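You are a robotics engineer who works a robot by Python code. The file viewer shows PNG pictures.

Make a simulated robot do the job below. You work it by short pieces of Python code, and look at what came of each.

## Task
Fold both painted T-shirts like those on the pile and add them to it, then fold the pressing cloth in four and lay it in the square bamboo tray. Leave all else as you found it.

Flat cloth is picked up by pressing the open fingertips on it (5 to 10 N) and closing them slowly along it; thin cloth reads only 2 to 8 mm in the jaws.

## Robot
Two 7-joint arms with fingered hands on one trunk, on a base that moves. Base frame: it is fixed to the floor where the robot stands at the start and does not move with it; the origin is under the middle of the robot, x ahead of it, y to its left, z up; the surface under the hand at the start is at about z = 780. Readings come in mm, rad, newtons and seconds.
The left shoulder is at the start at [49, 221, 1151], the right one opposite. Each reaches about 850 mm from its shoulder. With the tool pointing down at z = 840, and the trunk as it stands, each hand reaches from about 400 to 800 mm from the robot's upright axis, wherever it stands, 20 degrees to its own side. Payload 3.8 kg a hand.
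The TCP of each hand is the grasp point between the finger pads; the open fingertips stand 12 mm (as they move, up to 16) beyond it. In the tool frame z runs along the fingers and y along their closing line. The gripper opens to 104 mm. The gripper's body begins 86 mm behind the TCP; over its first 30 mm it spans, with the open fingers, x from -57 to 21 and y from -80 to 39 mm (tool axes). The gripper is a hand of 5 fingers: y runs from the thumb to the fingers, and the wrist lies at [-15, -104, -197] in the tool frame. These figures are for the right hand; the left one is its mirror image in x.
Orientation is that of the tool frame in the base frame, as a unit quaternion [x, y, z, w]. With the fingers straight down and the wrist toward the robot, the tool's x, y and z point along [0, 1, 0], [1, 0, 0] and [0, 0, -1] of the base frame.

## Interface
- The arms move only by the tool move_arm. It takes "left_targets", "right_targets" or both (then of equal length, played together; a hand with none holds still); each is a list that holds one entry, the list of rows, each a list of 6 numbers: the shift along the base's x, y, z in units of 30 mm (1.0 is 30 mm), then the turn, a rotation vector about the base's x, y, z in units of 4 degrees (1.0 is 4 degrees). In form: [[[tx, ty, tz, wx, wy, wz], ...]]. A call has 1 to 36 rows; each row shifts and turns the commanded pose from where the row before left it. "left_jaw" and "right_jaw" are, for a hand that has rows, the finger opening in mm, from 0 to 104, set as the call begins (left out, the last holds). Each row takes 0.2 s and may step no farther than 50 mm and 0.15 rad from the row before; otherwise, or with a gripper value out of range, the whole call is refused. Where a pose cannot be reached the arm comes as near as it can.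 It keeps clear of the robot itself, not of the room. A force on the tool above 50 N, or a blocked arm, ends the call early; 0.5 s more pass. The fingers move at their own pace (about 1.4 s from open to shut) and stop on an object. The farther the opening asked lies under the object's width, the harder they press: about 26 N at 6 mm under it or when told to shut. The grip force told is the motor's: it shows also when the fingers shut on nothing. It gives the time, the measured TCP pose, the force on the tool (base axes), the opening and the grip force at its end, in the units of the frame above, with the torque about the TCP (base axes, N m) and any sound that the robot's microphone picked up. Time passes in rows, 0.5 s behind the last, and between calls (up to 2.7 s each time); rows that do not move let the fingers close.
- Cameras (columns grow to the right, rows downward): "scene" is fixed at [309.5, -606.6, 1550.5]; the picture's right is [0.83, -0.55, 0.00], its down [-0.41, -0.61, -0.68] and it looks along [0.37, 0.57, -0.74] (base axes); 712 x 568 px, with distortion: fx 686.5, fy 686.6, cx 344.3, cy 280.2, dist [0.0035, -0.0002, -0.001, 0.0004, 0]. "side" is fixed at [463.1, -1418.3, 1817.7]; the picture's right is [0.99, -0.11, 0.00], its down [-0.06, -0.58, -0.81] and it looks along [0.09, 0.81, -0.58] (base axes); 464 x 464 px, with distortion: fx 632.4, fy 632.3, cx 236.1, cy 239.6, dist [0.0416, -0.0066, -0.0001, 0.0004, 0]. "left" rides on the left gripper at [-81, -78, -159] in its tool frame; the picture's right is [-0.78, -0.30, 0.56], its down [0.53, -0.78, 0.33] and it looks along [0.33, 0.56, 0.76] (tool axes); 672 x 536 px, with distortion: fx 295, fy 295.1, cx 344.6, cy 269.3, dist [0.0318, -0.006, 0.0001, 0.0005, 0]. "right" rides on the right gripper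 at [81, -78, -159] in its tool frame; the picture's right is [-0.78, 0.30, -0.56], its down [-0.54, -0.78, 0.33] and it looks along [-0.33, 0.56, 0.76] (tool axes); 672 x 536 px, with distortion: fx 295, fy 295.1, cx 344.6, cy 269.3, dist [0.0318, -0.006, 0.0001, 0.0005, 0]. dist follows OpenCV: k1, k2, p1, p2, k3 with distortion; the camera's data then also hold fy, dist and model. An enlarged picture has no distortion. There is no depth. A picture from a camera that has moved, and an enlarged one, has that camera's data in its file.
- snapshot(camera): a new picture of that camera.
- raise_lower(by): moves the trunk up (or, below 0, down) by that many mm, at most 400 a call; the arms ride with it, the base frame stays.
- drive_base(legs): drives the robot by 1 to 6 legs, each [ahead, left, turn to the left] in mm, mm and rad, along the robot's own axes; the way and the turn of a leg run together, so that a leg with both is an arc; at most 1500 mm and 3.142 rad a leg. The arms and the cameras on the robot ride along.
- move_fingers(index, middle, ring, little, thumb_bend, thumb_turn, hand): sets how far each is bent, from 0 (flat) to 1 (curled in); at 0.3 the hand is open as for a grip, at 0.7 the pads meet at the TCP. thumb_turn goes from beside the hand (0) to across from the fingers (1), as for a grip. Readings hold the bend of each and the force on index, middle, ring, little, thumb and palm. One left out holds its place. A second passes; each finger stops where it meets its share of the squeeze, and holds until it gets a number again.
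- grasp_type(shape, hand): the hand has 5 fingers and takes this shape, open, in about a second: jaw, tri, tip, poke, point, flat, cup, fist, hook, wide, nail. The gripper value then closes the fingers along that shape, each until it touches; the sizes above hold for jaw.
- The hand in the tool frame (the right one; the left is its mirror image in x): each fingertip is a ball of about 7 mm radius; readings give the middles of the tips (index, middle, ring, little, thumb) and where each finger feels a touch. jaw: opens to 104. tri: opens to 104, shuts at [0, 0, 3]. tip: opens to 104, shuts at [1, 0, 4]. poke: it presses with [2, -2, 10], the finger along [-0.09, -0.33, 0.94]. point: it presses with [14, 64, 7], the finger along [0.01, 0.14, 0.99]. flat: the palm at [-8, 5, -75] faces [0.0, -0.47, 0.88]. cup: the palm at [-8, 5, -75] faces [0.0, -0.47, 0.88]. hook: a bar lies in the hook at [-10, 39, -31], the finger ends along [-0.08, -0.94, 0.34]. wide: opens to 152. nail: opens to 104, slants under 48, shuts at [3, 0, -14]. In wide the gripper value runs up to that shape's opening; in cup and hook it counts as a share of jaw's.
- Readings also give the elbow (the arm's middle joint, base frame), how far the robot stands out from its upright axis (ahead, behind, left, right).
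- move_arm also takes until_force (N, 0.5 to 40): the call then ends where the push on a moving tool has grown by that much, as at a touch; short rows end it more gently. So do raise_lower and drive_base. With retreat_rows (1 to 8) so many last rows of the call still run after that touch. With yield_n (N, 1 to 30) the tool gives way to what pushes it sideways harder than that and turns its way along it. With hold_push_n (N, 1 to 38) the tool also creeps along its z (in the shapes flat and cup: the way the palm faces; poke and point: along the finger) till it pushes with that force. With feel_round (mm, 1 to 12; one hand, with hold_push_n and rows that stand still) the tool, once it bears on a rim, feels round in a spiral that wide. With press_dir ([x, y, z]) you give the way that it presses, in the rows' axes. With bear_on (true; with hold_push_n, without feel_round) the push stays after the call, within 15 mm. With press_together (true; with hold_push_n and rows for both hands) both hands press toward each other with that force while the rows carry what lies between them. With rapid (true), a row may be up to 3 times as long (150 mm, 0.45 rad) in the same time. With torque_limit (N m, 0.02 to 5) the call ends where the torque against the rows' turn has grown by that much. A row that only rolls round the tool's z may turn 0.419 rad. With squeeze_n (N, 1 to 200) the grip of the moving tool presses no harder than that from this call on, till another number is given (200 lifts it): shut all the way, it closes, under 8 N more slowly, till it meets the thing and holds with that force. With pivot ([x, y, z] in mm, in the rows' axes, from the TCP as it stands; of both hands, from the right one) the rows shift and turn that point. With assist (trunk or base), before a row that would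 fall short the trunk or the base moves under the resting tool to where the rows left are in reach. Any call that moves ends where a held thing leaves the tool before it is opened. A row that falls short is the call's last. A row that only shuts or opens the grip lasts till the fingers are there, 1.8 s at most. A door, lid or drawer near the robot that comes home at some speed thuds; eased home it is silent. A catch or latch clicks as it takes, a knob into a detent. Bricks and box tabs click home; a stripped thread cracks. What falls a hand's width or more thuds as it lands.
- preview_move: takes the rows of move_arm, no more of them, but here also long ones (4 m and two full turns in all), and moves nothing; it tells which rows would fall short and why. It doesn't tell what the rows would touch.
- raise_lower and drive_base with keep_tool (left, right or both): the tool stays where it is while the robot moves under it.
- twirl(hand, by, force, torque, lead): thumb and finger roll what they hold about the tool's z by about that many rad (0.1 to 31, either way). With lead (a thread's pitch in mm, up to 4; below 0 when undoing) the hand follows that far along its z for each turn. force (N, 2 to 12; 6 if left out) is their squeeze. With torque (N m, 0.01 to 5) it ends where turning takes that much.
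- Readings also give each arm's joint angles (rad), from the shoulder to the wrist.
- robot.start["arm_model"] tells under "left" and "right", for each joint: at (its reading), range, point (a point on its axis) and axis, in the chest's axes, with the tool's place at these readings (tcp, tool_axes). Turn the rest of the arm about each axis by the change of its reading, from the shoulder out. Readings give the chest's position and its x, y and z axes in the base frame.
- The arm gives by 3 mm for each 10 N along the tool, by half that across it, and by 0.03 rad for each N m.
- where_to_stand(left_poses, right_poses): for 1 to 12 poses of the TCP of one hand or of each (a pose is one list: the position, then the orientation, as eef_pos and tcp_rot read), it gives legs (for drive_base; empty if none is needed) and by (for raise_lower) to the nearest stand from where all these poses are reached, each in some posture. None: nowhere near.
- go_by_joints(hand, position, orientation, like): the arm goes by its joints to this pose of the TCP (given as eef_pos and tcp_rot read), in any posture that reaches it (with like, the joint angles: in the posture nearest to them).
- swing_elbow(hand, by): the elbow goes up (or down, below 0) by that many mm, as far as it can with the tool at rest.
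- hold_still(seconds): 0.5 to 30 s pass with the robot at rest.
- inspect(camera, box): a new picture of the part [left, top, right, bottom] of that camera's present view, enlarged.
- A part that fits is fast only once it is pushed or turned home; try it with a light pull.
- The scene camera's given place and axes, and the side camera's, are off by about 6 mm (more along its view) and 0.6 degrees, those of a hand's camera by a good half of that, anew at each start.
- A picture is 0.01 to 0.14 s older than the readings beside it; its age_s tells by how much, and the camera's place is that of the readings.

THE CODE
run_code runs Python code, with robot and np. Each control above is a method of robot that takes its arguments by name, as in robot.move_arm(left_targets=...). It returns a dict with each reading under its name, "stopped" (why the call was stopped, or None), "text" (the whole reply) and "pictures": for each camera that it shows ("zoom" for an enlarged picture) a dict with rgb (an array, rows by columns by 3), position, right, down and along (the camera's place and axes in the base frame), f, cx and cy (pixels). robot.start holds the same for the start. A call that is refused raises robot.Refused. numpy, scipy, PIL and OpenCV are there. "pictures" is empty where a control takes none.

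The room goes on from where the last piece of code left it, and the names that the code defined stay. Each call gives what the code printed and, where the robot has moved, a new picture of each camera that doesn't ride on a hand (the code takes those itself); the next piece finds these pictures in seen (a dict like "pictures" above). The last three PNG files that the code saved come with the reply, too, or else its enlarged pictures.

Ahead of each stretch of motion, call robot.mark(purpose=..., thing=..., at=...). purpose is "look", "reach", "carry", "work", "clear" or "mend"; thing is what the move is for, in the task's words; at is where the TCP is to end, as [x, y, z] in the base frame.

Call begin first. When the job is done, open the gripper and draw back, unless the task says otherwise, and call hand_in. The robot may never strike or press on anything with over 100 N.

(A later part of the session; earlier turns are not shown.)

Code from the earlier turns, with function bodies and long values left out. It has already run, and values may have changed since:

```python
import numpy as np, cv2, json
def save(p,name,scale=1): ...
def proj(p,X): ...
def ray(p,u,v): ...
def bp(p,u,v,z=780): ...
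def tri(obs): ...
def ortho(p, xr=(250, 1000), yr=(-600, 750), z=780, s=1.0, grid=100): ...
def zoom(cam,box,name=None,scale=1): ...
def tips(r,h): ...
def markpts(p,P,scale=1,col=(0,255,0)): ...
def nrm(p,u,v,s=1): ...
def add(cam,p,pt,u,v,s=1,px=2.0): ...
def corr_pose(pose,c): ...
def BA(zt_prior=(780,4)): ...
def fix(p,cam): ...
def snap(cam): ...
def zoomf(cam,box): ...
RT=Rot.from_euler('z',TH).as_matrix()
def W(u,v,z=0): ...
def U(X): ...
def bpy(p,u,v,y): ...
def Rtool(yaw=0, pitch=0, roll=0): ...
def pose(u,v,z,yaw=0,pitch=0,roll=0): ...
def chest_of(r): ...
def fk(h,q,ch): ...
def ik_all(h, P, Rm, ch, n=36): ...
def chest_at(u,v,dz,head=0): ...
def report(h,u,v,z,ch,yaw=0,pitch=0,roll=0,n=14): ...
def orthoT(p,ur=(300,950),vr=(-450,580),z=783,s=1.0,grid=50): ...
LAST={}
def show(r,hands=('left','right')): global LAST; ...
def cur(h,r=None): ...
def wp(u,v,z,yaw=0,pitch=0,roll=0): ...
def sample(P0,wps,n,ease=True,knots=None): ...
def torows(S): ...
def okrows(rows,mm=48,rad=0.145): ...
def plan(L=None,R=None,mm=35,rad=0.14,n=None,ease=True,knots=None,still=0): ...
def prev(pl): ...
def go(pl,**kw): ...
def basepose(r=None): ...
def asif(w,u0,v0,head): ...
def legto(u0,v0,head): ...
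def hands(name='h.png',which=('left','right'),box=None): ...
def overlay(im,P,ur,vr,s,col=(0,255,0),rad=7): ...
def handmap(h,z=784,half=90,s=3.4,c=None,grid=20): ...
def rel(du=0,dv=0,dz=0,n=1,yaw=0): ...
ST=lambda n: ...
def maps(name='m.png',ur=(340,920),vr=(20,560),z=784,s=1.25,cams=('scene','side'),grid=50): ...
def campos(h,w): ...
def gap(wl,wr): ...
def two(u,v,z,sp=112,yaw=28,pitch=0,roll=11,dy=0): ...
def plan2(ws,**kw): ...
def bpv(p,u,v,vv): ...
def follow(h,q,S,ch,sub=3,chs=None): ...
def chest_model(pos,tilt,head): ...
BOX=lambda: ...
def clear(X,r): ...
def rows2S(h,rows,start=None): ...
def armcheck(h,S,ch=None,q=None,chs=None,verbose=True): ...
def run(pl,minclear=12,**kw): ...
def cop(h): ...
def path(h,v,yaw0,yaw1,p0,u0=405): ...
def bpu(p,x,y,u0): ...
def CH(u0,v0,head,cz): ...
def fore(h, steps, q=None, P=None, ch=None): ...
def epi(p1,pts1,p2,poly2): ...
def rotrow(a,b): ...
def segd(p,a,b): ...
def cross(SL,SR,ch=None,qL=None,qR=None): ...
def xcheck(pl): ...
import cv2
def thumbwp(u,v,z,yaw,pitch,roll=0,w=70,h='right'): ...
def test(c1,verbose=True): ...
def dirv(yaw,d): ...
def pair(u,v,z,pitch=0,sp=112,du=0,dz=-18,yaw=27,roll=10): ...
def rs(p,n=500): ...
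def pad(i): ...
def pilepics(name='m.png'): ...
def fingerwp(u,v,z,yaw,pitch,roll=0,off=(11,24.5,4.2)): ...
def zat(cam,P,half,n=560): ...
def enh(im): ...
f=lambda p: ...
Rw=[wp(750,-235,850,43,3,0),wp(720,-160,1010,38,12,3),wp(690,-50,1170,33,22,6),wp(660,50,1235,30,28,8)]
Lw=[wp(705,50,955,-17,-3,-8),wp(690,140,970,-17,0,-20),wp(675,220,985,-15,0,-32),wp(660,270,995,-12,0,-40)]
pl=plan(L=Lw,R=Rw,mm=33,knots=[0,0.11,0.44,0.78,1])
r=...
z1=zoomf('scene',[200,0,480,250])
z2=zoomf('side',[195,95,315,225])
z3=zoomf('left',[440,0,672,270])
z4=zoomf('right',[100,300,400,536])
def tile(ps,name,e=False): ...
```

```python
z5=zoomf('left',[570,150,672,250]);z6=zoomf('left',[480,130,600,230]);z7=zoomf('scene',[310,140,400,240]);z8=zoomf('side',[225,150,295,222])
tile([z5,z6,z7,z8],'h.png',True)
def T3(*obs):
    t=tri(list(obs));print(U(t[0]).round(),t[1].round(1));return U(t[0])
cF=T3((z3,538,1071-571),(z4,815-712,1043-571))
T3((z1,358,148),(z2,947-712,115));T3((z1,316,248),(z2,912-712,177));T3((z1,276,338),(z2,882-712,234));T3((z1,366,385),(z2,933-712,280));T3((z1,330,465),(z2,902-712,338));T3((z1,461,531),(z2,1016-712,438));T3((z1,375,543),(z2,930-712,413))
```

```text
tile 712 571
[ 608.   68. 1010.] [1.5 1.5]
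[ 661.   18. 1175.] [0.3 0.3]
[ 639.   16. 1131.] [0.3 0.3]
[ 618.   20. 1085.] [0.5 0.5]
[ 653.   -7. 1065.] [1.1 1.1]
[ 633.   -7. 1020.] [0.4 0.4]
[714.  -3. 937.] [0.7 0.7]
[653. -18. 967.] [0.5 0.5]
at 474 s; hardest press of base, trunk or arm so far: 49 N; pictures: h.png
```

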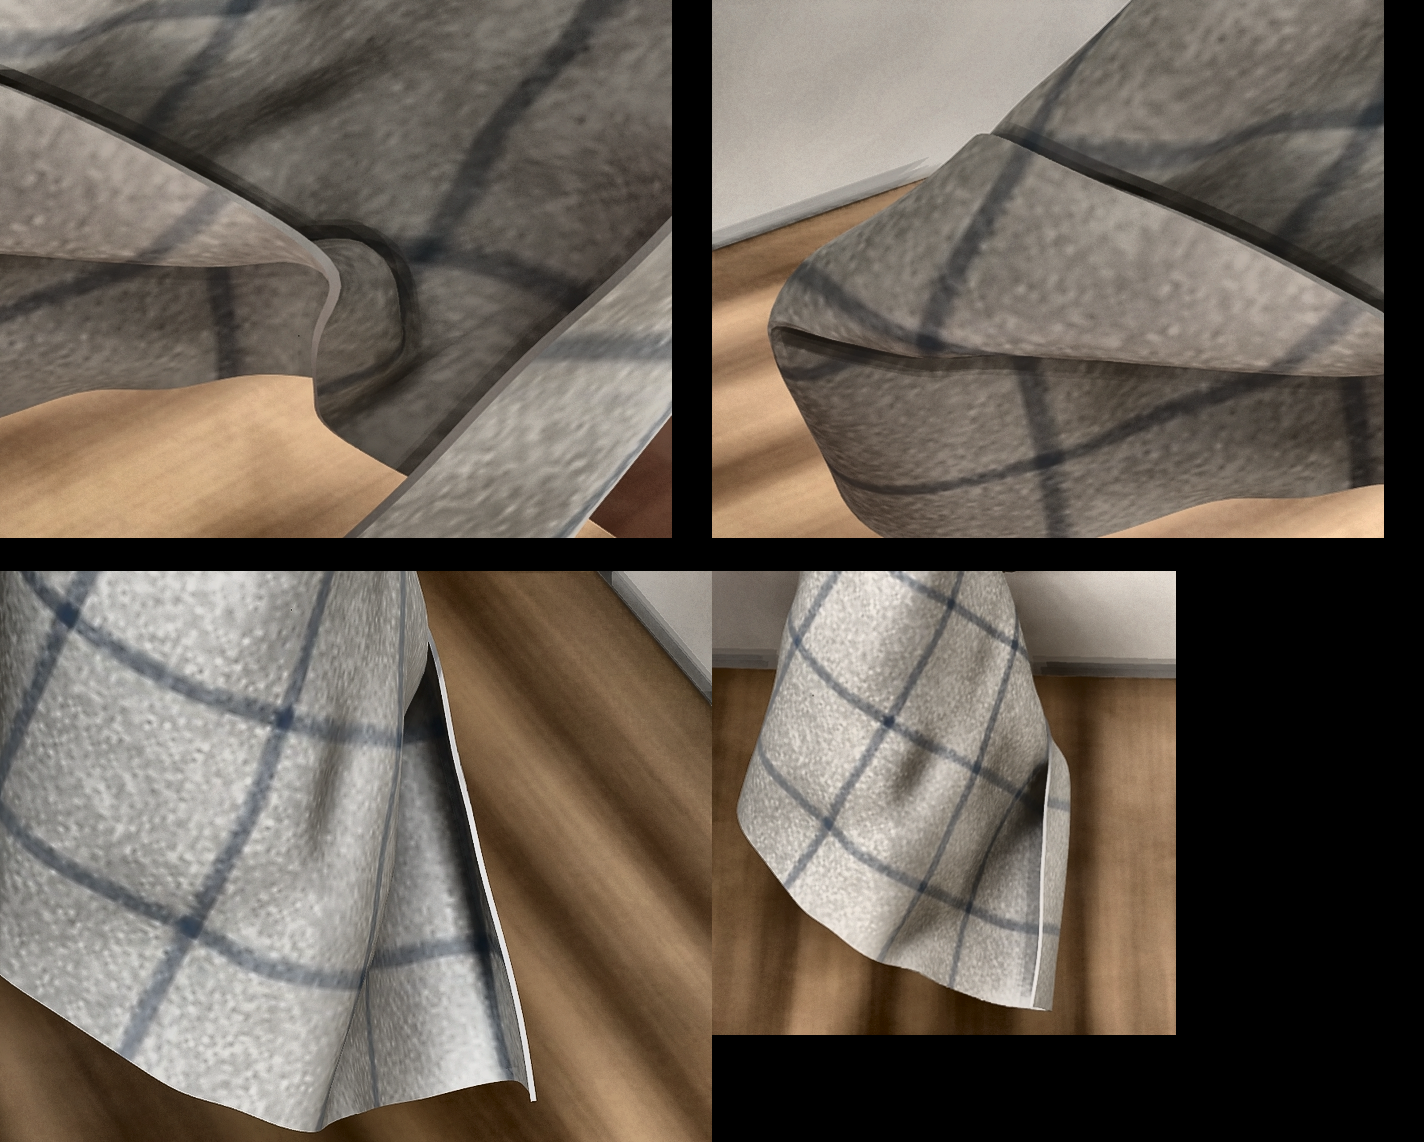

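```python
pts={'F':(608,68,1010),'C':(714,-3,937),'b3':(653,-18,967),'L2c5':(633,-7,1020),'L2c4':(653,-7,1065),'L1c4':(618,20,1085)}
pts['top']=tuple(T3((z7,430,645-571),(z8,1050-712,742-571)))
pts['bump']=tuple(T3((z7,325,810-571),(z8,912-712,778-571)))
pts['K']=tuple(T3((z6,985-712,135),(z4,1022-712,838-571)))
pts['L3c5']=tuple(T3((z7,362,975-571),(z8,922-712,887-571)))
pts['L4c5']=tuple(T3((z7,372,972-571),(z8,970-712,908-571)))
pts['L5c5']=tuple(T3((z7,483,945-571),(z8,1030-712,930-571)))
zl=zoomf('left',[470,90,672,260]);zr=zoomf('right',[130,380,330,536])
out=[]
for p in(zl,zr):
    im=enh(p['rgb']).copy()
    for k,X in pts.items():
        x,y=proj(p,np.array([W(*X)]))[0];cv2.circle(im,(int(x),int(y)),4,(255,0,0),-1);cv2.putText(im,k,(int(x)+5,int(y)),0,0.55,(255,255,0),1)
    out.append(im)
save(np.hstack(out),'h.png');print(U(zl['position']),U(zr['position']))
```

```text
[ 714.   55. 1023.] [0.8 0.8]
[ 661.   -4. 1040.] [0.6 0.6]
[ 703.   78. 1033.] [4.2 4.2]
[667. -10. 997.] [0.7 0.7]
[685.  21. 967.] [0.8 0.8]
[711.  20. 962.] [2.7 2.7]
[ 589.6272776   327.87378196 1167.3822408 ] [ 509.91948617   25.40219888 1340.49241576]
at 474 s; hardest press of base, trunk or arm so far: 49 N; pictures: h.png
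```

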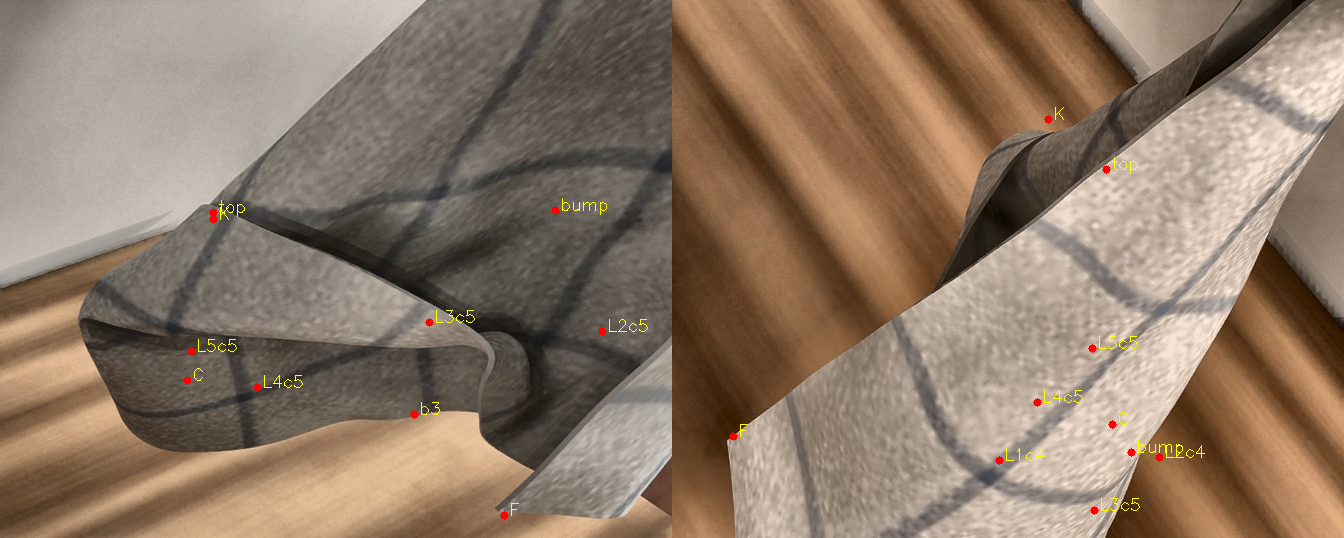

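```python
T3((z5,540,350),(zr,120,397));T3((zl,497,510),(zr,55,440))
for roll,yaw in((-90,0),(-80,0),(-75,10),(-85,15)):
    S=sample(cur('left'),[wp(630,200,1015,yaw*0.6-5,0,-65),wp(612,125,1026,yaw,0,roll),wp(611,55,1026,yaw,0,roll)],16);print(roll,yaw,end='');armcheck('left',S)
pl=plan(L=[wp(630,200,1015,-5,0,-62),wp(612,115,1030,0,0,-82)],mm=35);prev(pl);xcheck(pl)
```

```text
[ 612.   62. 1040.] [1.2 1.2]
[ 608.   68. 1010.] [1.4 1.4]
-90 0   left min clearance (93, 'elbow', 'left wall', 3) end elbow [208. 353. 915.] q [0.48, 0.57, -0.32, 1.84, 1.71, -0.64, 0.64] max err 0
-80 0   left min clearance (93, 'elbow', 'left wall', 3) end elbow [221. 374. 937.] q [0.56, 0.66, -0.37, 1.88, 1.54, -0.69, 0.79] max err 0
-75 10   left min clearance (87, 'elbow', 'left wall', 6) end elbow [211. 381. 938.] q [0.53, 0.69, -0.39, 2.04, 1.08, -0.67, 1.22] max err 0
-85 15   left min clearance (84, 'elbow', 'left wall', 6) end elbow [184. 352. 905.] q [0.37, 0.57, -0.31, 2.07, 0.98, -0.54, 1.26] max err 0
rows 8 | every row is in reach
cross [255, 257, 253, 239, 225, 213, 203, 197]
at 474 s; hardest press of base, trunk or arm so far: 49 N; pictures: scene, side
```

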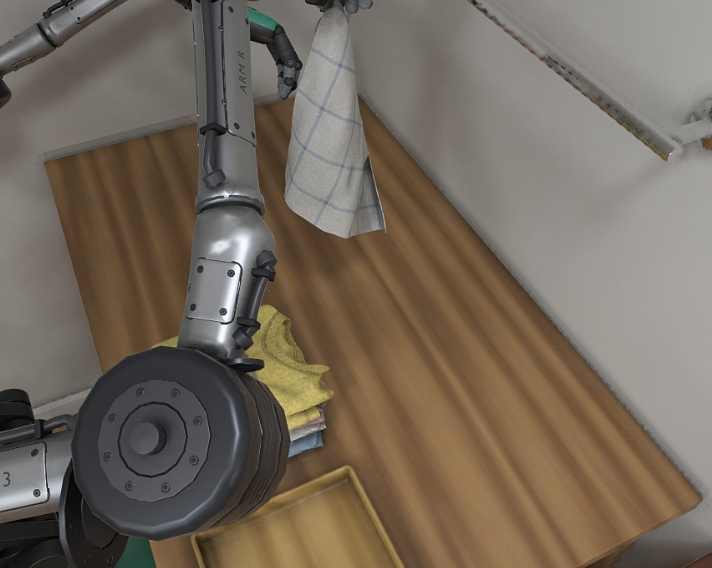

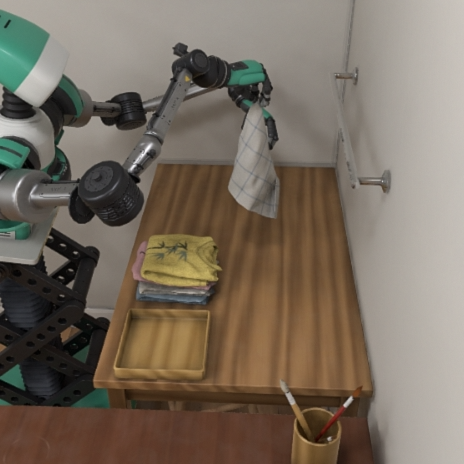

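```python
robot.mark(purpose='reach',thing='second corner of the pressing cloth',at=list(W(611,55,1026)))
r=run(pl,left_jaw=40)
zl=zat('left',W(610,65,1025),130);zr=zat('right',W(610,85,1025),80)
out=[]
for p in(zl,zr):
    im=enh(p['rgb']).copy()
    for k,X in {'F':(608,68,1010),'G':(611,55,1026)}.items():
        x,y=proj(p,np.array([W(*X)]))[0];cv2.circle(im,(int(x),int(y)),4,(255,0,0),-1);cv2.putText(im,k,(int(x)+5,int(y)),0,0.55,(255,255,0),1)
    out.append(im[:536])
save(np.hstack(out),'h.png')
```

```text
rows 8 | every row is in reach
   left min clearance (92, 'elbow', 'left wall', 2) end elbow [204. 386. 939.] q [0.5, 0.7, -0.22, 1.82, 1.75, -0.78, 0.62] max err 0
t 476.1 stopped None
left uvz [ 612.8  113.7 1028.6] yaw 0.5 zaxis [ 0.01 -0.99 -0.13] F [ 0.4 -0.4 -0.5] w 40.4 gf 0.1 ff [0.0, 0.1, 0.1, 0.0, 0.1, 0.0]
   elbow [202. 389. 941.] q [0.49, 0.71, -0.23, 1.83, 1.76, -0.76, 0.63] tips [[-6.9, 27.7, 4.6], [10.9, 26.6, 3.2], [27.1, 27.1, 0.9], [41.9, 30.0, -11.5], [0.0, -27.1, 2.5]]
at 477 s; hardest press of base, trunk or arm so far: 49 N; pictures: scene, side, h.png
```

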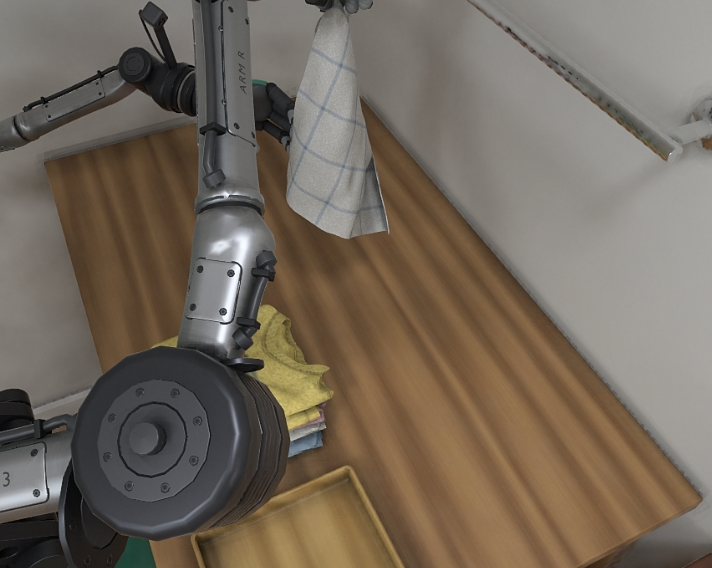

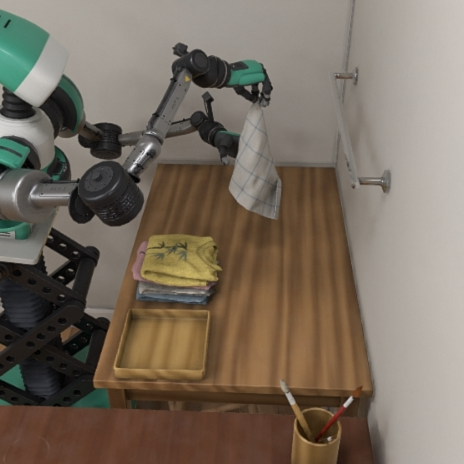

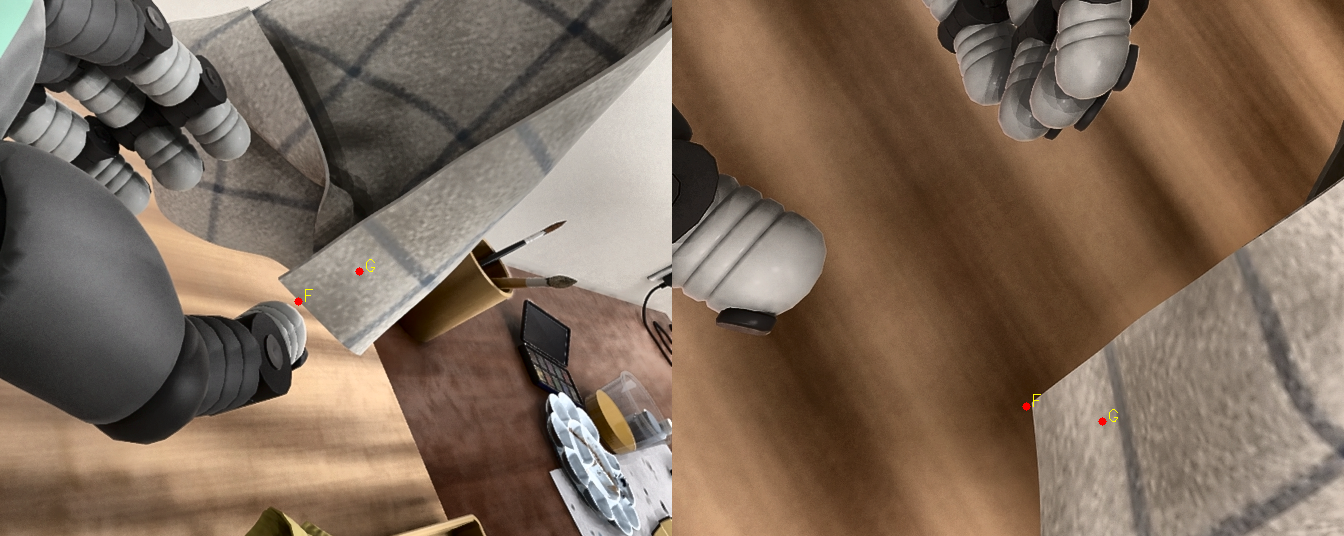

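```python
F_=T3((zl,279,277),(zr,361,403));T3((zl,362,220),(zr,435,345));T3((zl,520,123),(zr,568,250))
for x,y in((361,403),(368,500),(368,536)): print([U(bp(zr,x,y,z_)).round() for z_ in(1000,1010)])
for x,y in((320,315),(358,354)): print([U(bp(zl,x,y,z_)).round() for z_ in(1000,1005,1010)])
print(U(tips(LAST,'left')).round())
```

```text
[ 614.   69. 1006.] [3.6 3.6]
[ 617.   65. 1038.] [3.3 3.3]
[ 620.   56. 1089.] [2.7 2.7]
[array([ 612.,   69., 1000.]), array([ 609.,   68., 1010.])]
[array([ 606.,   54., 1000.]), array([ 603.,   53., 1010.])]
[array([ 603.,   49., 1000.]), array([ 600.,   49., 1010.])]
[array([ 611.,   42., 1000.]), array([ 607.,   51., 1005.]), array([ 604.,   59., 1010.])]
[array([ 598.,   28., 1000.]), array([ 595.,   37., 1005.]), array([ 592.,   46., 1010.])]
[[ 641.  108. 1035.]
 [ 639.  112. 1017.]
 [ 640.  117. 1002.]
 [ 643.  131.  989.]
 [ 586.  111. 1028.]]
at 477 s; hardest press of base, trunk or arm so far: 49 N; pictures: none, as the robot has not moved
```

```python
pl=plan(L=[wp(614,85,1025,-5,0,-84),wp(609,56,1023,-10,0,-85)],n=4)
r=run(pl)
r=robot.move_arm(left_targets=[ST(4)],left_jaw=0,squeeze_n=15);show(r,['left'])
zl=zat('left',cur('left')[0],110);zr=zat('right',cur('left')[0],60)
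tile([zl,zr],'h.png',True)
```

```text
rows 4 | every row is in reach
   left min clearance (106, 'elbow', 'table', 4) end elbow [237. 352. 929.] q [0.6, 0.56, -0.34, 1.7, 1.83, -0.87, 0.5] max err 0
t 478.8 stopped None
left uvz [ 609.1   57.3 1024.1] yaw -10.4 zaxis [-0.18 -0.98 -0.09] F [0.2 0.2 0.6] w 40.4 gf 0.1 ff [0.0, 0.0, 0.0, 0.0, 0.1, 0.0]
   elbow [235. 352. 929.] q [0.6, 0.56, -0.33, 1.71, 1.83, -0.88, 0.5] tips [[-6.9, 27.7, 4.6], [10.9, 26.6, 3.2], [27.1, 27.1, 0.9], [41.9, 30.0, -11.5], [0.0, -27.1, 2.5]]
t 481.7 stopped None
left uvz [ 609.1   57.4 1024.2] yaw -10.4 zaxis [-0.18 -0.98 -0.09] F [-1.4 -0.4 -0.2] w 0.1 gf 15.0 ff [0.0, 0.0, 0.0, 0.1, 0.0, 0.0]
   elbow [238. 353. 928.] q [0.6, 0.56, -0.33, 1.71, 1.83, -0.88, 0.5] tips [[-10.1, -1.9, 2.0], [10.8, -1.4, 3.9], [27.7, -0.1, 0.6], [43.5, 1.0, -12.2], [0.1, -10.2, 4.2]]
tile 672 538
at 483 s; hardest press of base, trunk or arm so far: 49 N; pictures: scene, side, h.png
```

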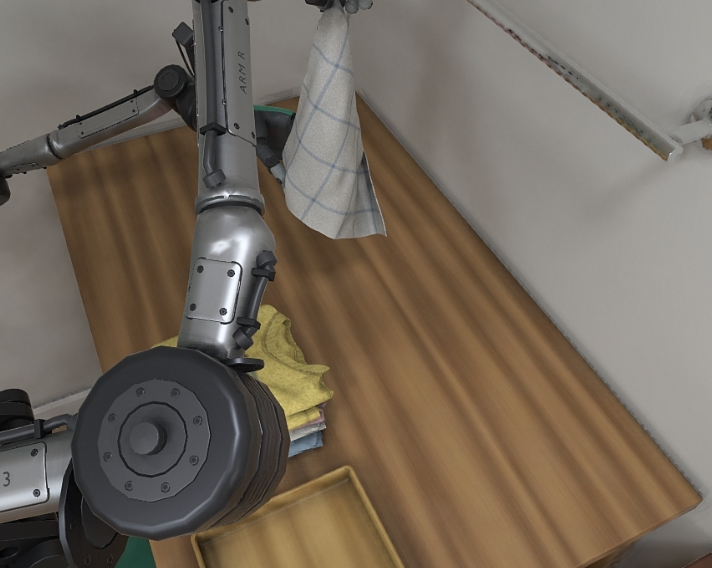

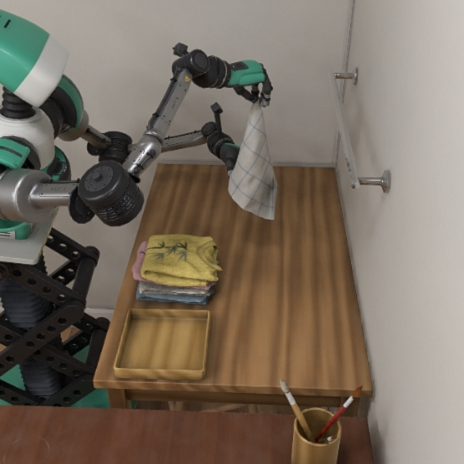

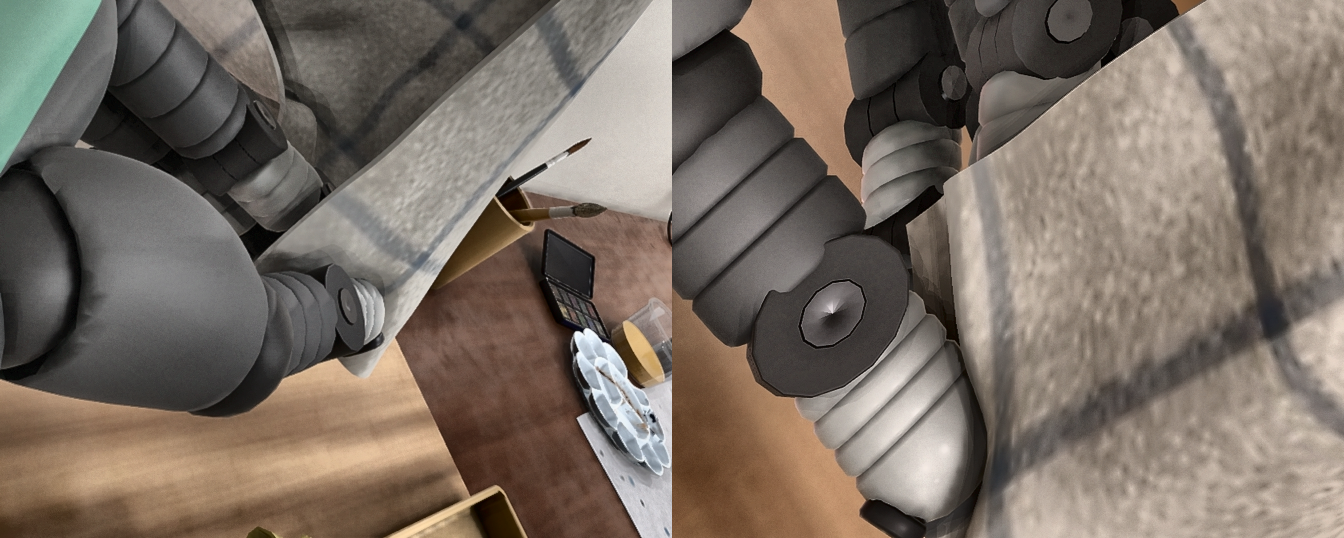

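```python
Lw=[];Rw=[]
for s in(0.2,0.4,0.6,0.8,1):
    th=np.radians(90*s);d=215+12*s;c=np.array([635,53.5,1128.5])*(1-s)+np.array([600,204,1130])*s
    du=-51*(1-s);rr=np.sqrt(d*d-du*du);e=np.array([du,rr*np.sin(th),-rr*np.cos(th)])
    Lw.append(wp(*(c+e/2),-10,15*s,-85+75*s));Rw.append(wp(*(c-e/2),30-12*s,28-13*s,8+10*s))
pl=plan(L=Lw,R=Rw,mm=28,knots=[0,.2,.4,.6,.8,1])
if xcheck(pl)>15:
    robot.mark(purpose='work',thing='pressing cloth, spreading it',at=list(Lw[-1][0]))
    r=run(pl)
    z1=zoomf('scene',[150,0,450,260]);z2=zoomf('side',[170,80,310,230])
    tile([z1,z2,snap('left'),snap('right')],'h.png')
```

```text
cross [184, 183, 182, 182, 181, 180, 180, 180, 182, 183, 185, 185, 176, 165, 157]
rows 15 | every row is in reach
   left min clearance (41, 'elbow', 'left wall', 14) end elbow [ 212.  466. 1086.] q [1.04, 1.15, -0.3, 1.82, 1.39, -1.33, 0.26] max err 0
   right min clearance (268, 'upper', 'pile', 15) end elbow [ 409. -333. 1184.] q [1.83, 0.46, -1.31, 1.8, 1.06, -1.18, 1.22] max err 0
t 487.7 stopped None
left uvz [ 598.2  316.2 1129.9] yaw -9.7 zaxis [ 0.23 -0.22 -0.95] F [-0.  -8.  -1.2] w 0.1 gf 15.4 ff [0.0, 0.1, 0.1, 0.1, 0.0, 0.1]
   elbow [ 209.  468. 1085.] q [1.03, 1.16, -0.29, 1.84, 1.4, -1.31, 0.27] tips [[-2.0, 4.5, 4.3], [12.5, -2.3, 3.0], [27.7, -0.1, 0.6], [43.5, 1.0, -12.2], [-0.2, -7.8, 3.9]]
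right uvz [ 600.8   91.3 1131.8] yaw 17.8 zaxis [ 0.14  0.37 -0.92] F [0.4 8.1 0.1] w 0.0 gf 15.3 ff [0.1, 0.0, 0.0, 0.1, 0.0, 0.0]
   elbow [ 411. -332. 1190.] q [1.85, 0.46, -1.32, 1.8, 1.06, -1.18, 1.24] tips [[8.0, 0.8, 3.2], [-11.1, 4.0, 4.9], [-27.7, -0.2, -0.4], [-43.3, 1.1, -12.1], [0.1, -5.7, 3.0]]
tile 712 571
at 489 s; hardest press of base, trunk or arm so far: 49 N; pictures: scene, side, h.png
```

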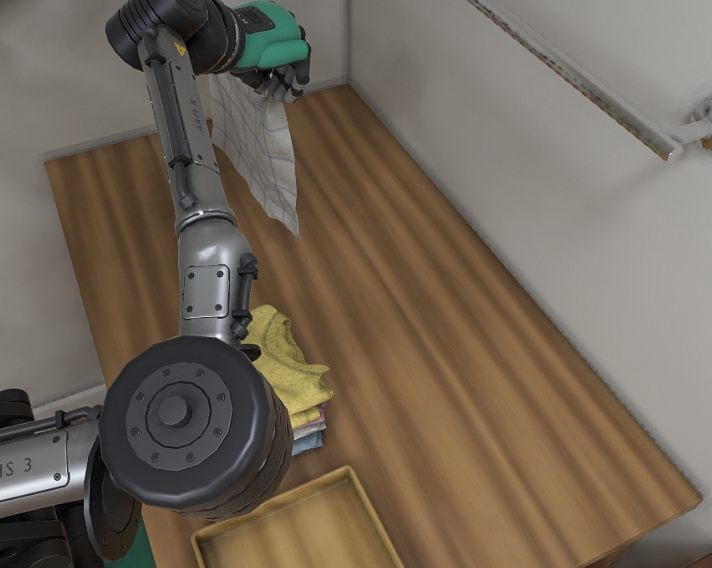

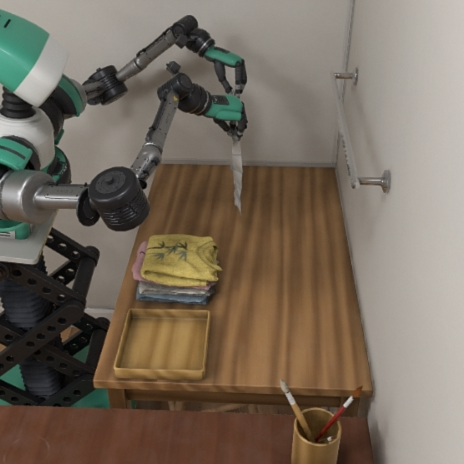

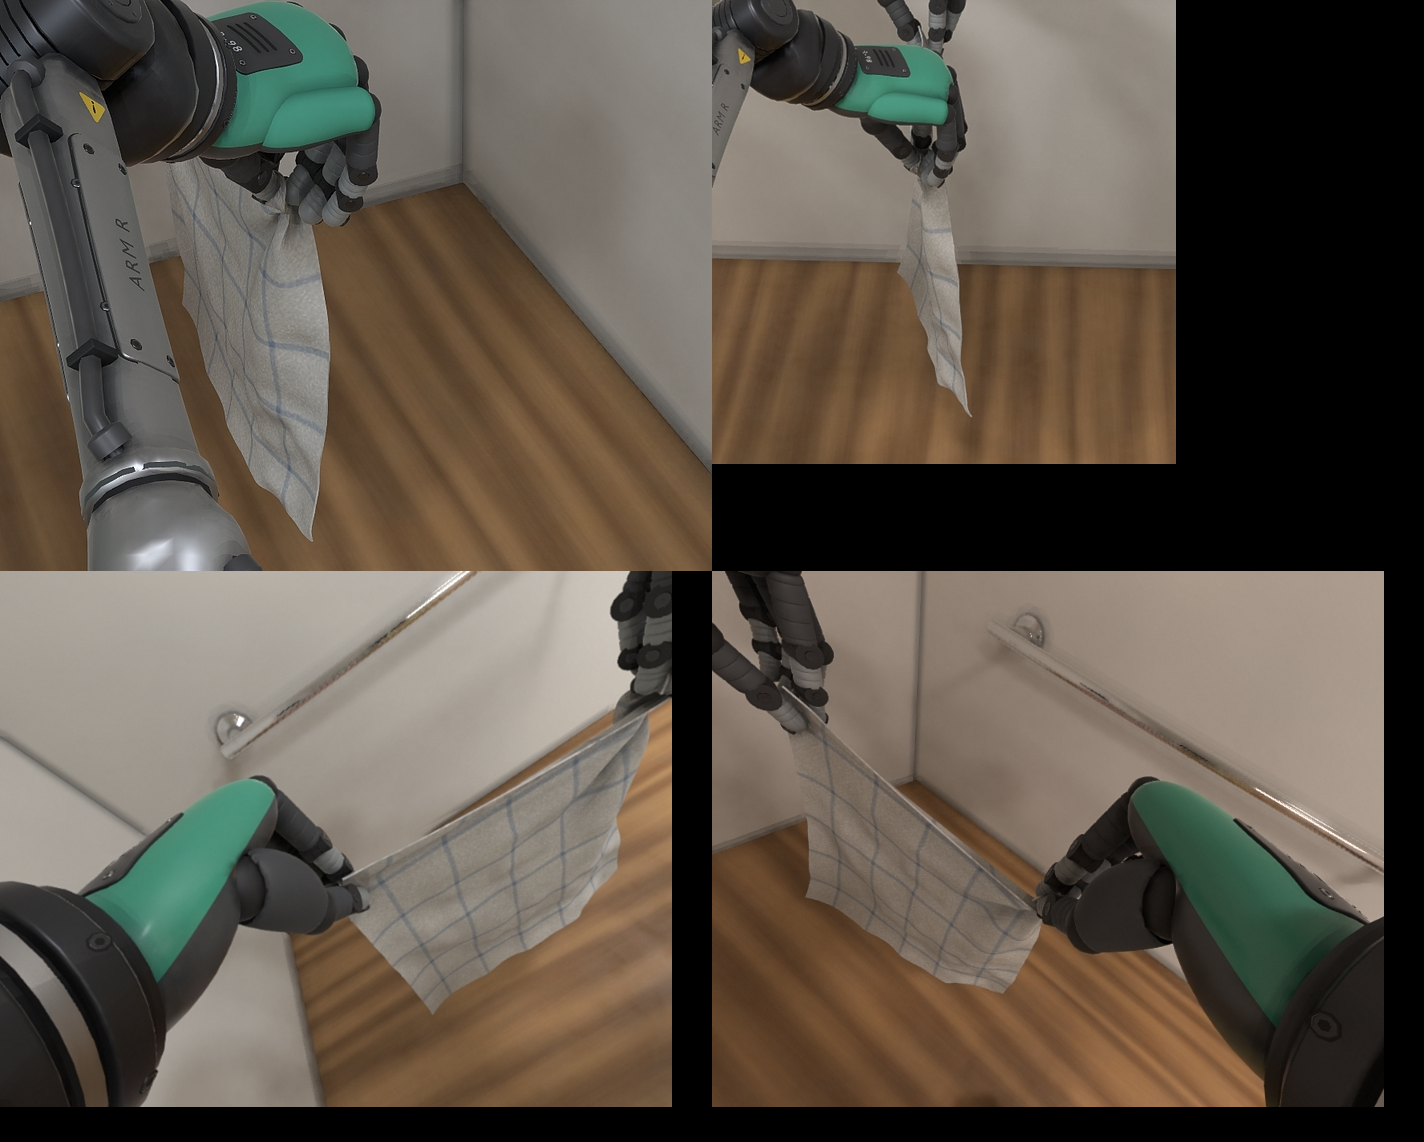

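```python
pL=snap('left');pR=snap('right')
T3((z1,311,541),(z2,259,416),(pR,292,421));T3((pL,434,444),(pR,95,326),(z2,186,272))
r=robot.move_arm(left_targets=[rel(0,-4,0,1)],right_targets=[rel(0,4,0,1)]);show(r)
pL=snap('left');pR=snap('right');zL=zoomf('left',[330,120,672,460]);zR=zoomf('right',[50,90,370,440])
def vmap(p,u0,vr,zr_,s=2.2,grid=20):
    vv,zz=np.meshgrid(np.arange(vr[1],vr[0],-1/s),np.arange(zr_[1],zr_[0],-1/s));P=np.stack([np.full(vv.shape,u0),vv,zz],-1).reshape(-1,3)
    Xb=P@RT.T;uv=proj(p,Xb).reshape(vv.shape+(2,)).astype(np.float32);im=cv2.remap(p['rgb'],uv[...,0],uv[...,1],cv2.INTER_LINEAR).copy()
    for g in range(int(np.ceil(vr[0]/grid))*grid,int(vr[1]),grid): x=int((vr[1]-g)*s);cv2.line(im,(x,0),(x,8),(0,255,255));cv2.putText(im,str(g),(x-10,18),0,0.35,(255,255,0))
    for g in range(int(np.ceil(zr_[0]/grid))*grid,int(zr_[1]),grid): y=int((zr_[1]-g)*s);cv2.line(im,(0,y),(8,y),(0,255,255));cv2.putText(im,str(g),(8,y+4),0,0.35,(255,255,0))
    return im
save(np.hstack([vmap(zL,602,(40,360),(840,1170)),vmap(zR,602,(40,360),(840,1170))]),'m.png')
```

```text
[626.  85. 883.] [27.5 20.7  8.5]
[576. 336. 890.] [12.8  6.   6.8]
t 490.8 stopped None
left uvz [ 600.3  314.3 1129.6] yaw -9.7 zaxis [ 0.23 -0.22 -0.95] F [ 0.7 -5.3 -0.7] w 0.1 gf 14.9 ff [0.0, 0.0, 0.0, 0.0, 0.0, 0.1]
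   elbow [ 211.  469. 1087.] q [1.03, 1.15, -0.3, 1.84, 1.39, -1.32, 0.28] tips [[-2.0, 4.5, 4.3], [10.5, -1.8, 3.3], [27.7, -0.1, 0.6], [43.5, 1.0, -12.2], [-2.1, -8.3, 3.9]]
right uvz [ 600.    95.4 1129.5] yaw 17.8 zaxis [ 0.14  0.37 -0.92] F [0.4 4.  0.1] w 0.0 gf 14.7 ff [0.0, 0.0, 0.0, 0.0, 0.0, 0.0]
   elbow [ 410. -330. 1189.] q [1.85, 0.45, -1.32, 1.79, 1.06, -1.18, 1.24] tips [[2.1, 2.3, 4.2], [-10.5, 3.8, 4.9], [-27.7, -0.2, -0.4], [-43.3, 1.1, -12.1], [-2.4, -6.2, 3.5]]
at 491 s; hardest press of base, trunk or arm so far: 49 N; pictures: scene, side, m.png
```

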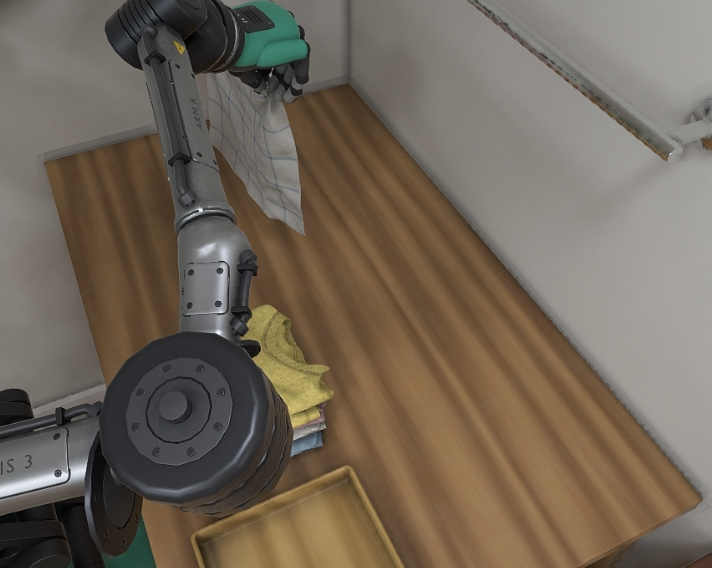

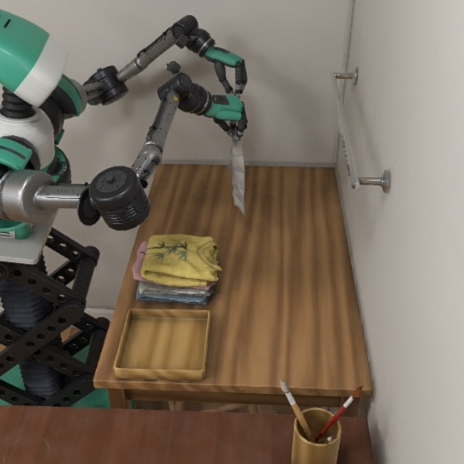

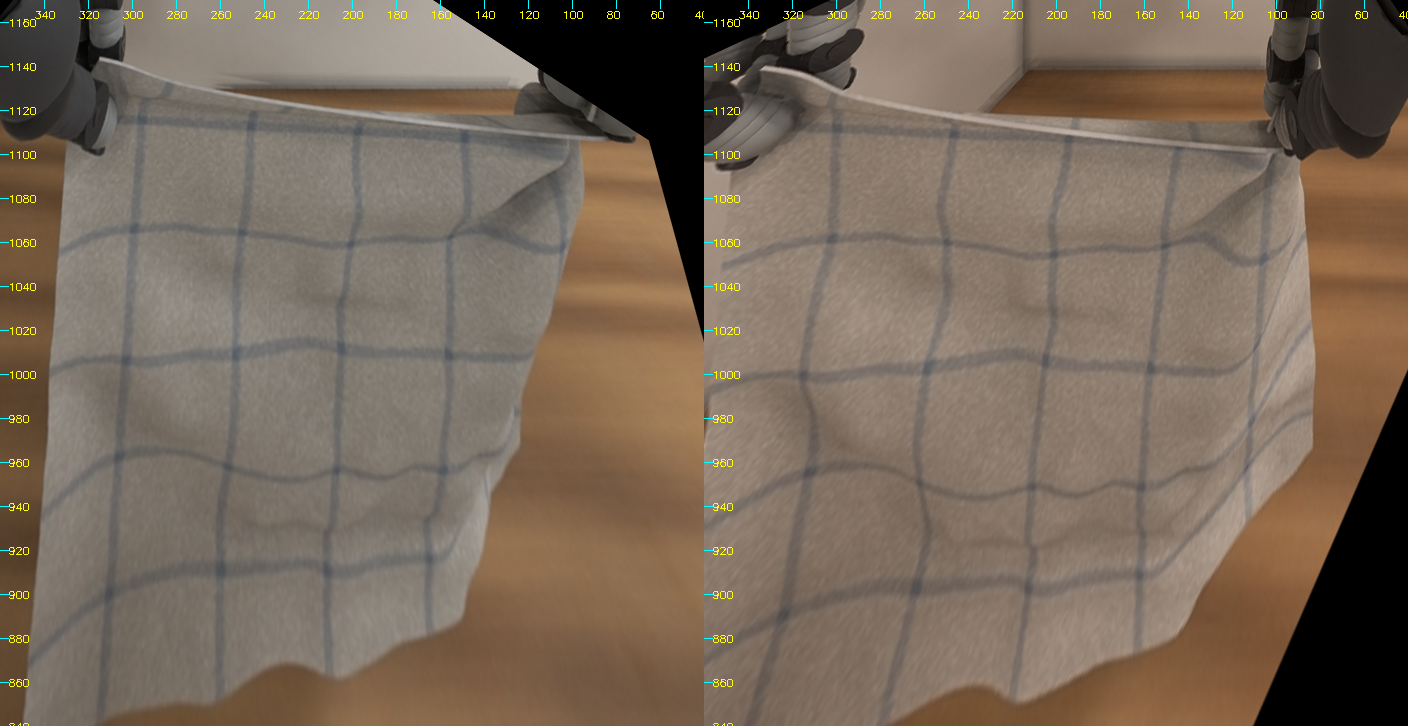

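```python
def cp(u,z,pitch,v=192,sp=212,yl=-8,yr=16,rl=-6,rr=14): return wp(u,v+sp/2,z,yl,pitch,rl),wp(u,v-sp/2,z,yr,pitch,rr)
seq=[cp(530,1085,8),cp(492,1042,2),cp(530,1020,0),cp(585,997,-2),cp(645,955,-3),cp(693,908,0),cp(650,908,12),cp(600,890,25),cp(562,852,35),cp(542,815,40)]
S={h:sample(cur(h),[w[i] for w in seq],40,ease=False) for i,h in enumerate(('left','right'))}
for h in S: armcheck(h,S[h])
print(cross(S['left'],S['right'])[0])
```

```text
left min clearance (17, 'elbow', 'left wall', 6) end elbow [ 29. 421. 971.] q [-0.39, 0.88, 0.08, 2.03, 0.38, -0.06, 0.5] max err 0
   right min clearance (-48, 'wrist', 'pile', 40) end elbow [ 359. -345.  986.] q [1.11, 0.49, -1.77, 1.92, -0.56, -1.11, 1.92] max err 0
[138, 129, 121, 112, 104, 98, 96, 94, 92, 90, 89, 89, 88, 87, 86, 86, 85, 85, 85, 84, 84, 84, 85, 86, 87, 88, 92, 96, 101, 105, 108, 112, 116, 118, 121, 123, 125, 127, 128, 129]
at 491 s; hardest press of base, trunk or arm so far: 49 N; pictures: none, as the robot has not moved
```

```python
def cp(u,z,pitch,v=200,sp=212,yl=0,yr=12,rl=-2,rr=10): return wp(u,v+sp/2,z,yl,pitch,rl),wp(u,v-sp/2,z,yr,pitch,rr)
seq=[cp(570,1085,8),cp(538,1042,3),cp(576,1020,2),cp(631,997,2),cp(691,955,4),cp(739,908,8),cp(696,908,11),cp(646,890,14),cp(608,852,16),cp(588,812,18)]
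S={h:sample(cur(h),[w[i] for w in seq],40,ease=False) for i,h in enumerate(('left','right'))}
for h in S: armcheck(h,S[h])
print(cross(S['left'],S['right'])[0])
```

```text
left min clearance (23, 'elbow', 'left wall', 8) end elbow [ 136.  467. 1030.] q [0.28, 1.2, -0.51, 1.99, 0.38, -0.64, 0.94] max err 0
   right min clearance (22, 'wrist', 'pile', 40) end elbow [ 403. -303. 1046.] q [1.38, 0.35, -1.76, 1.76, 0.19, -1.1, 1.73] max err 0
[125, 102, 80, 59, 49, 47, 46, 45, 45, 45, 45, 45, 45, 45, 45, 45, 45, 45, 45, 46, 46, 46, 47, 48, 48, 49, 50, 51, 51, 52, 52, 53, 53, 53, 53, 54, 54, 54, 55, 55]
at 491 s; hardest press of base, trunk or arm so far: 49 N; pictures: none, as the robot has not moved
```

```python
cpv=lambda u,z,p:cp(u,z,p,v=197)
pl=plan2([cpv(570,1085,8),cpv(540,1044,3),cpv(576,1020,2),cpv(631,997,2),cpv(691,955,4),cpv(730,918,8)],mm=24)
if xcheck(pl)>15:
    robot.mark(purpose='work',thing='pressing cloth, first fold',at=list(cpv(588,812,14)[0][0]))
    r=run(pl)
    maps('m.png',ur=(480,800),vr=(30,370),z=783,s=1.9,grid=20,cams=('scene','left','right'))
```

```text
cross [134, 118, 99, 78, 56, 48, 47, 45, 45, 45, 45, 45, 45, 45, 46, 46, 46, 47, 48, 48, 49, 49]
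rows 22 | every row is in reach
   left min clearance (25, 'elbow', 'left wall', 8) end elbow [ 287.  398. 1024.] q [1.05, 0.77, -0.68, 1.42, 0.82, -1.09, 0.34] max err 0
   right min clearance (157, 'wrist', 'pile', 22) end elbow [ 425. -253. 1114.] q [1.61, 0.19, -1.57, 1.18, 0.91, -0.91, 1.11] max err 0
t 496.2 stopped None
left uvz [729.8 302.7 918.2] yaw -0.4 zaxis [ 0.13 -0.03 -0.99] F [-0.4 -1.3 -0.7] w 0.1 gf 14.6 ff [0.0, 0.0, 0.0, 0.1, 0.0, 0.1]
   elbow [ 286.  396. 1023.] q [1.04, 0.77, -0.68, 1.43, 0.82, -1.1, 0.34] tips [[-2.0, 4.5, 4.3], [10.5, -1.8, 3.3], [27.7, -0.3, 0.2], [43.5, 1.0, -12.2], [-2.1, -8.3, 3.9]]
right uvz [730.9  89.3 918.7] yaw 12.1 zaxis [ 0.1   0.2  -0.98] F [ 0.1  1.4 -0.9] w 0.0 gf 15.1 ff [0.0, 0.0, 0.0, 0.0, 0.1, 0.0]
   elbow [ 424. -253. 1114.] q [1.61, 0.19, -1.56, 1.18, 0.9, -0.92, 1.1] tips [[2.4, 2.1, 4.0], [-10.5, 3.8, 4.9], [-27.7, -0.2, -0.4], [-43.3, 1.1, -12.1], [-2.7, -7.0, 2.4]]
at 496 s; hardest press of base, trunk or arm so far: 49 N; pictures: scene, side, m.png
```

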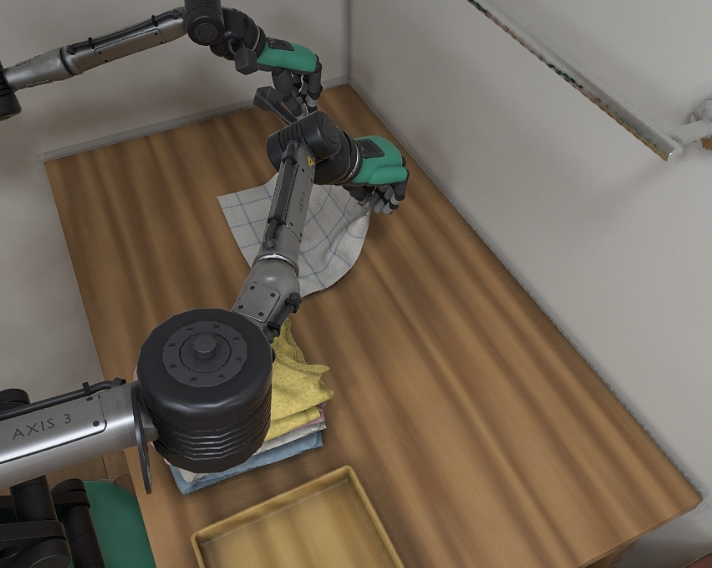

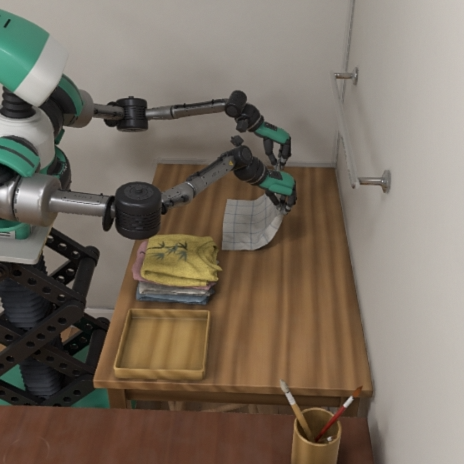

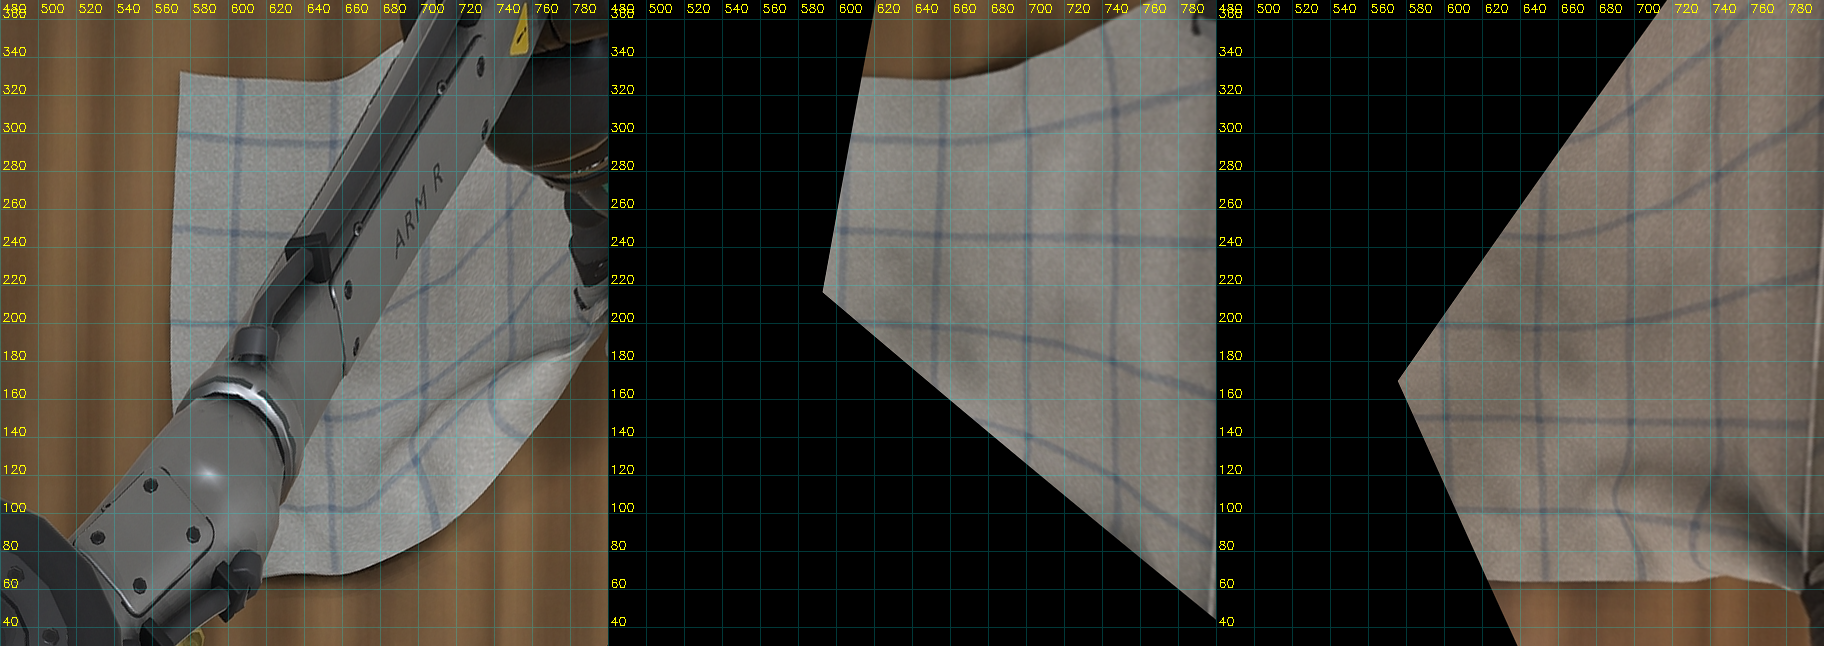

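```python
cpv=lambda u,z,p:cp(u,z,p,v=198,sp=211)
pl=plan2([cpv(728,905,8),cpv(700,900,9),cpv(660,891,11),cpv(626,870,13),cpv(602,838,14)],mm=20)
if xcheck(pl)>15:
    r=run(pl)
    maps('m.png',ur=(520,760),vr=(30,370),z=783,s=1.9,grid=20,cams=('scene','side','left','right'))
    tile([zoomf('scene',[200,130,400,320]),zoomf('side',[205,165,295,260]),zoomf('left',[300,150,672,500]),zoomf('right',[0,150,380,500])],'h.png')
```

```text
cross [49, 48, 48, 49, 50, 50, 51, 51, 51, 52, 52]
rows 11 | every row is in reach
   left min clearance (42, 'elbow', 'left wall', 11) end elbow [ 156.  465. 1033.] q [0.45, 1.18, -0.56, 1.97, 0.59, -0.77, 0.78] max err 0
   right min clearance (59, 'wrist', 'pile', 11) end elbow [ 409. -304. 1064.] q [1.44, 0.36, -1.7, 1.73, 0.37, -1.09, 1.62] max err 0
t 499.0 stopped None
left uvz [601.8 304.1 839.3] yaw 0.1 zaxis [ 0.25 -0.04 -0.97] F [ 0.  -0.3  0.5] w 0.1 gf 15.5 ff [0.0, 0.0, 0.0, 0.0, 0.1, 0.0]
   elbow [ 155.  467. 1033.] q [0.44, 1.2, -0.55, 1.98, 0.59, -0.75, 0.8] tips [[-2.0, 4.5, 4.3], [10.5, -1.8, 3.3], [27.7, -0.3, 0.2], [43.5, 1.0, -12.2], [-2.1, -8.3, 3.9]]
right uvz [601.8  93.2 840. ] yaw 11.7 zaxis [ 0.2   0.22 -0.95] F [-0.   0.7 -0.3] w 0.0 gf 15.3 ff [0.0, 0.0, 0.1, 0.0, 0.0, 0.0]
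   elbow [ 410. -300. 1063.] q [1.45, 0.36, -1.7, 1.74, 0.37, -1.09, 1.63] tips [[2.4, 2.1, 4.0], [-10.5, 3.8, 4.9], [-27.7, -0.2, -0.4], [-43.3, 1.1, -12.1], [-2.7, -7.0, 2.4]]
tile 712 571
at 499 s; hardest press of base, trunk or arm so far: 49 N; pictures: scene, side, m.png, h.png
```

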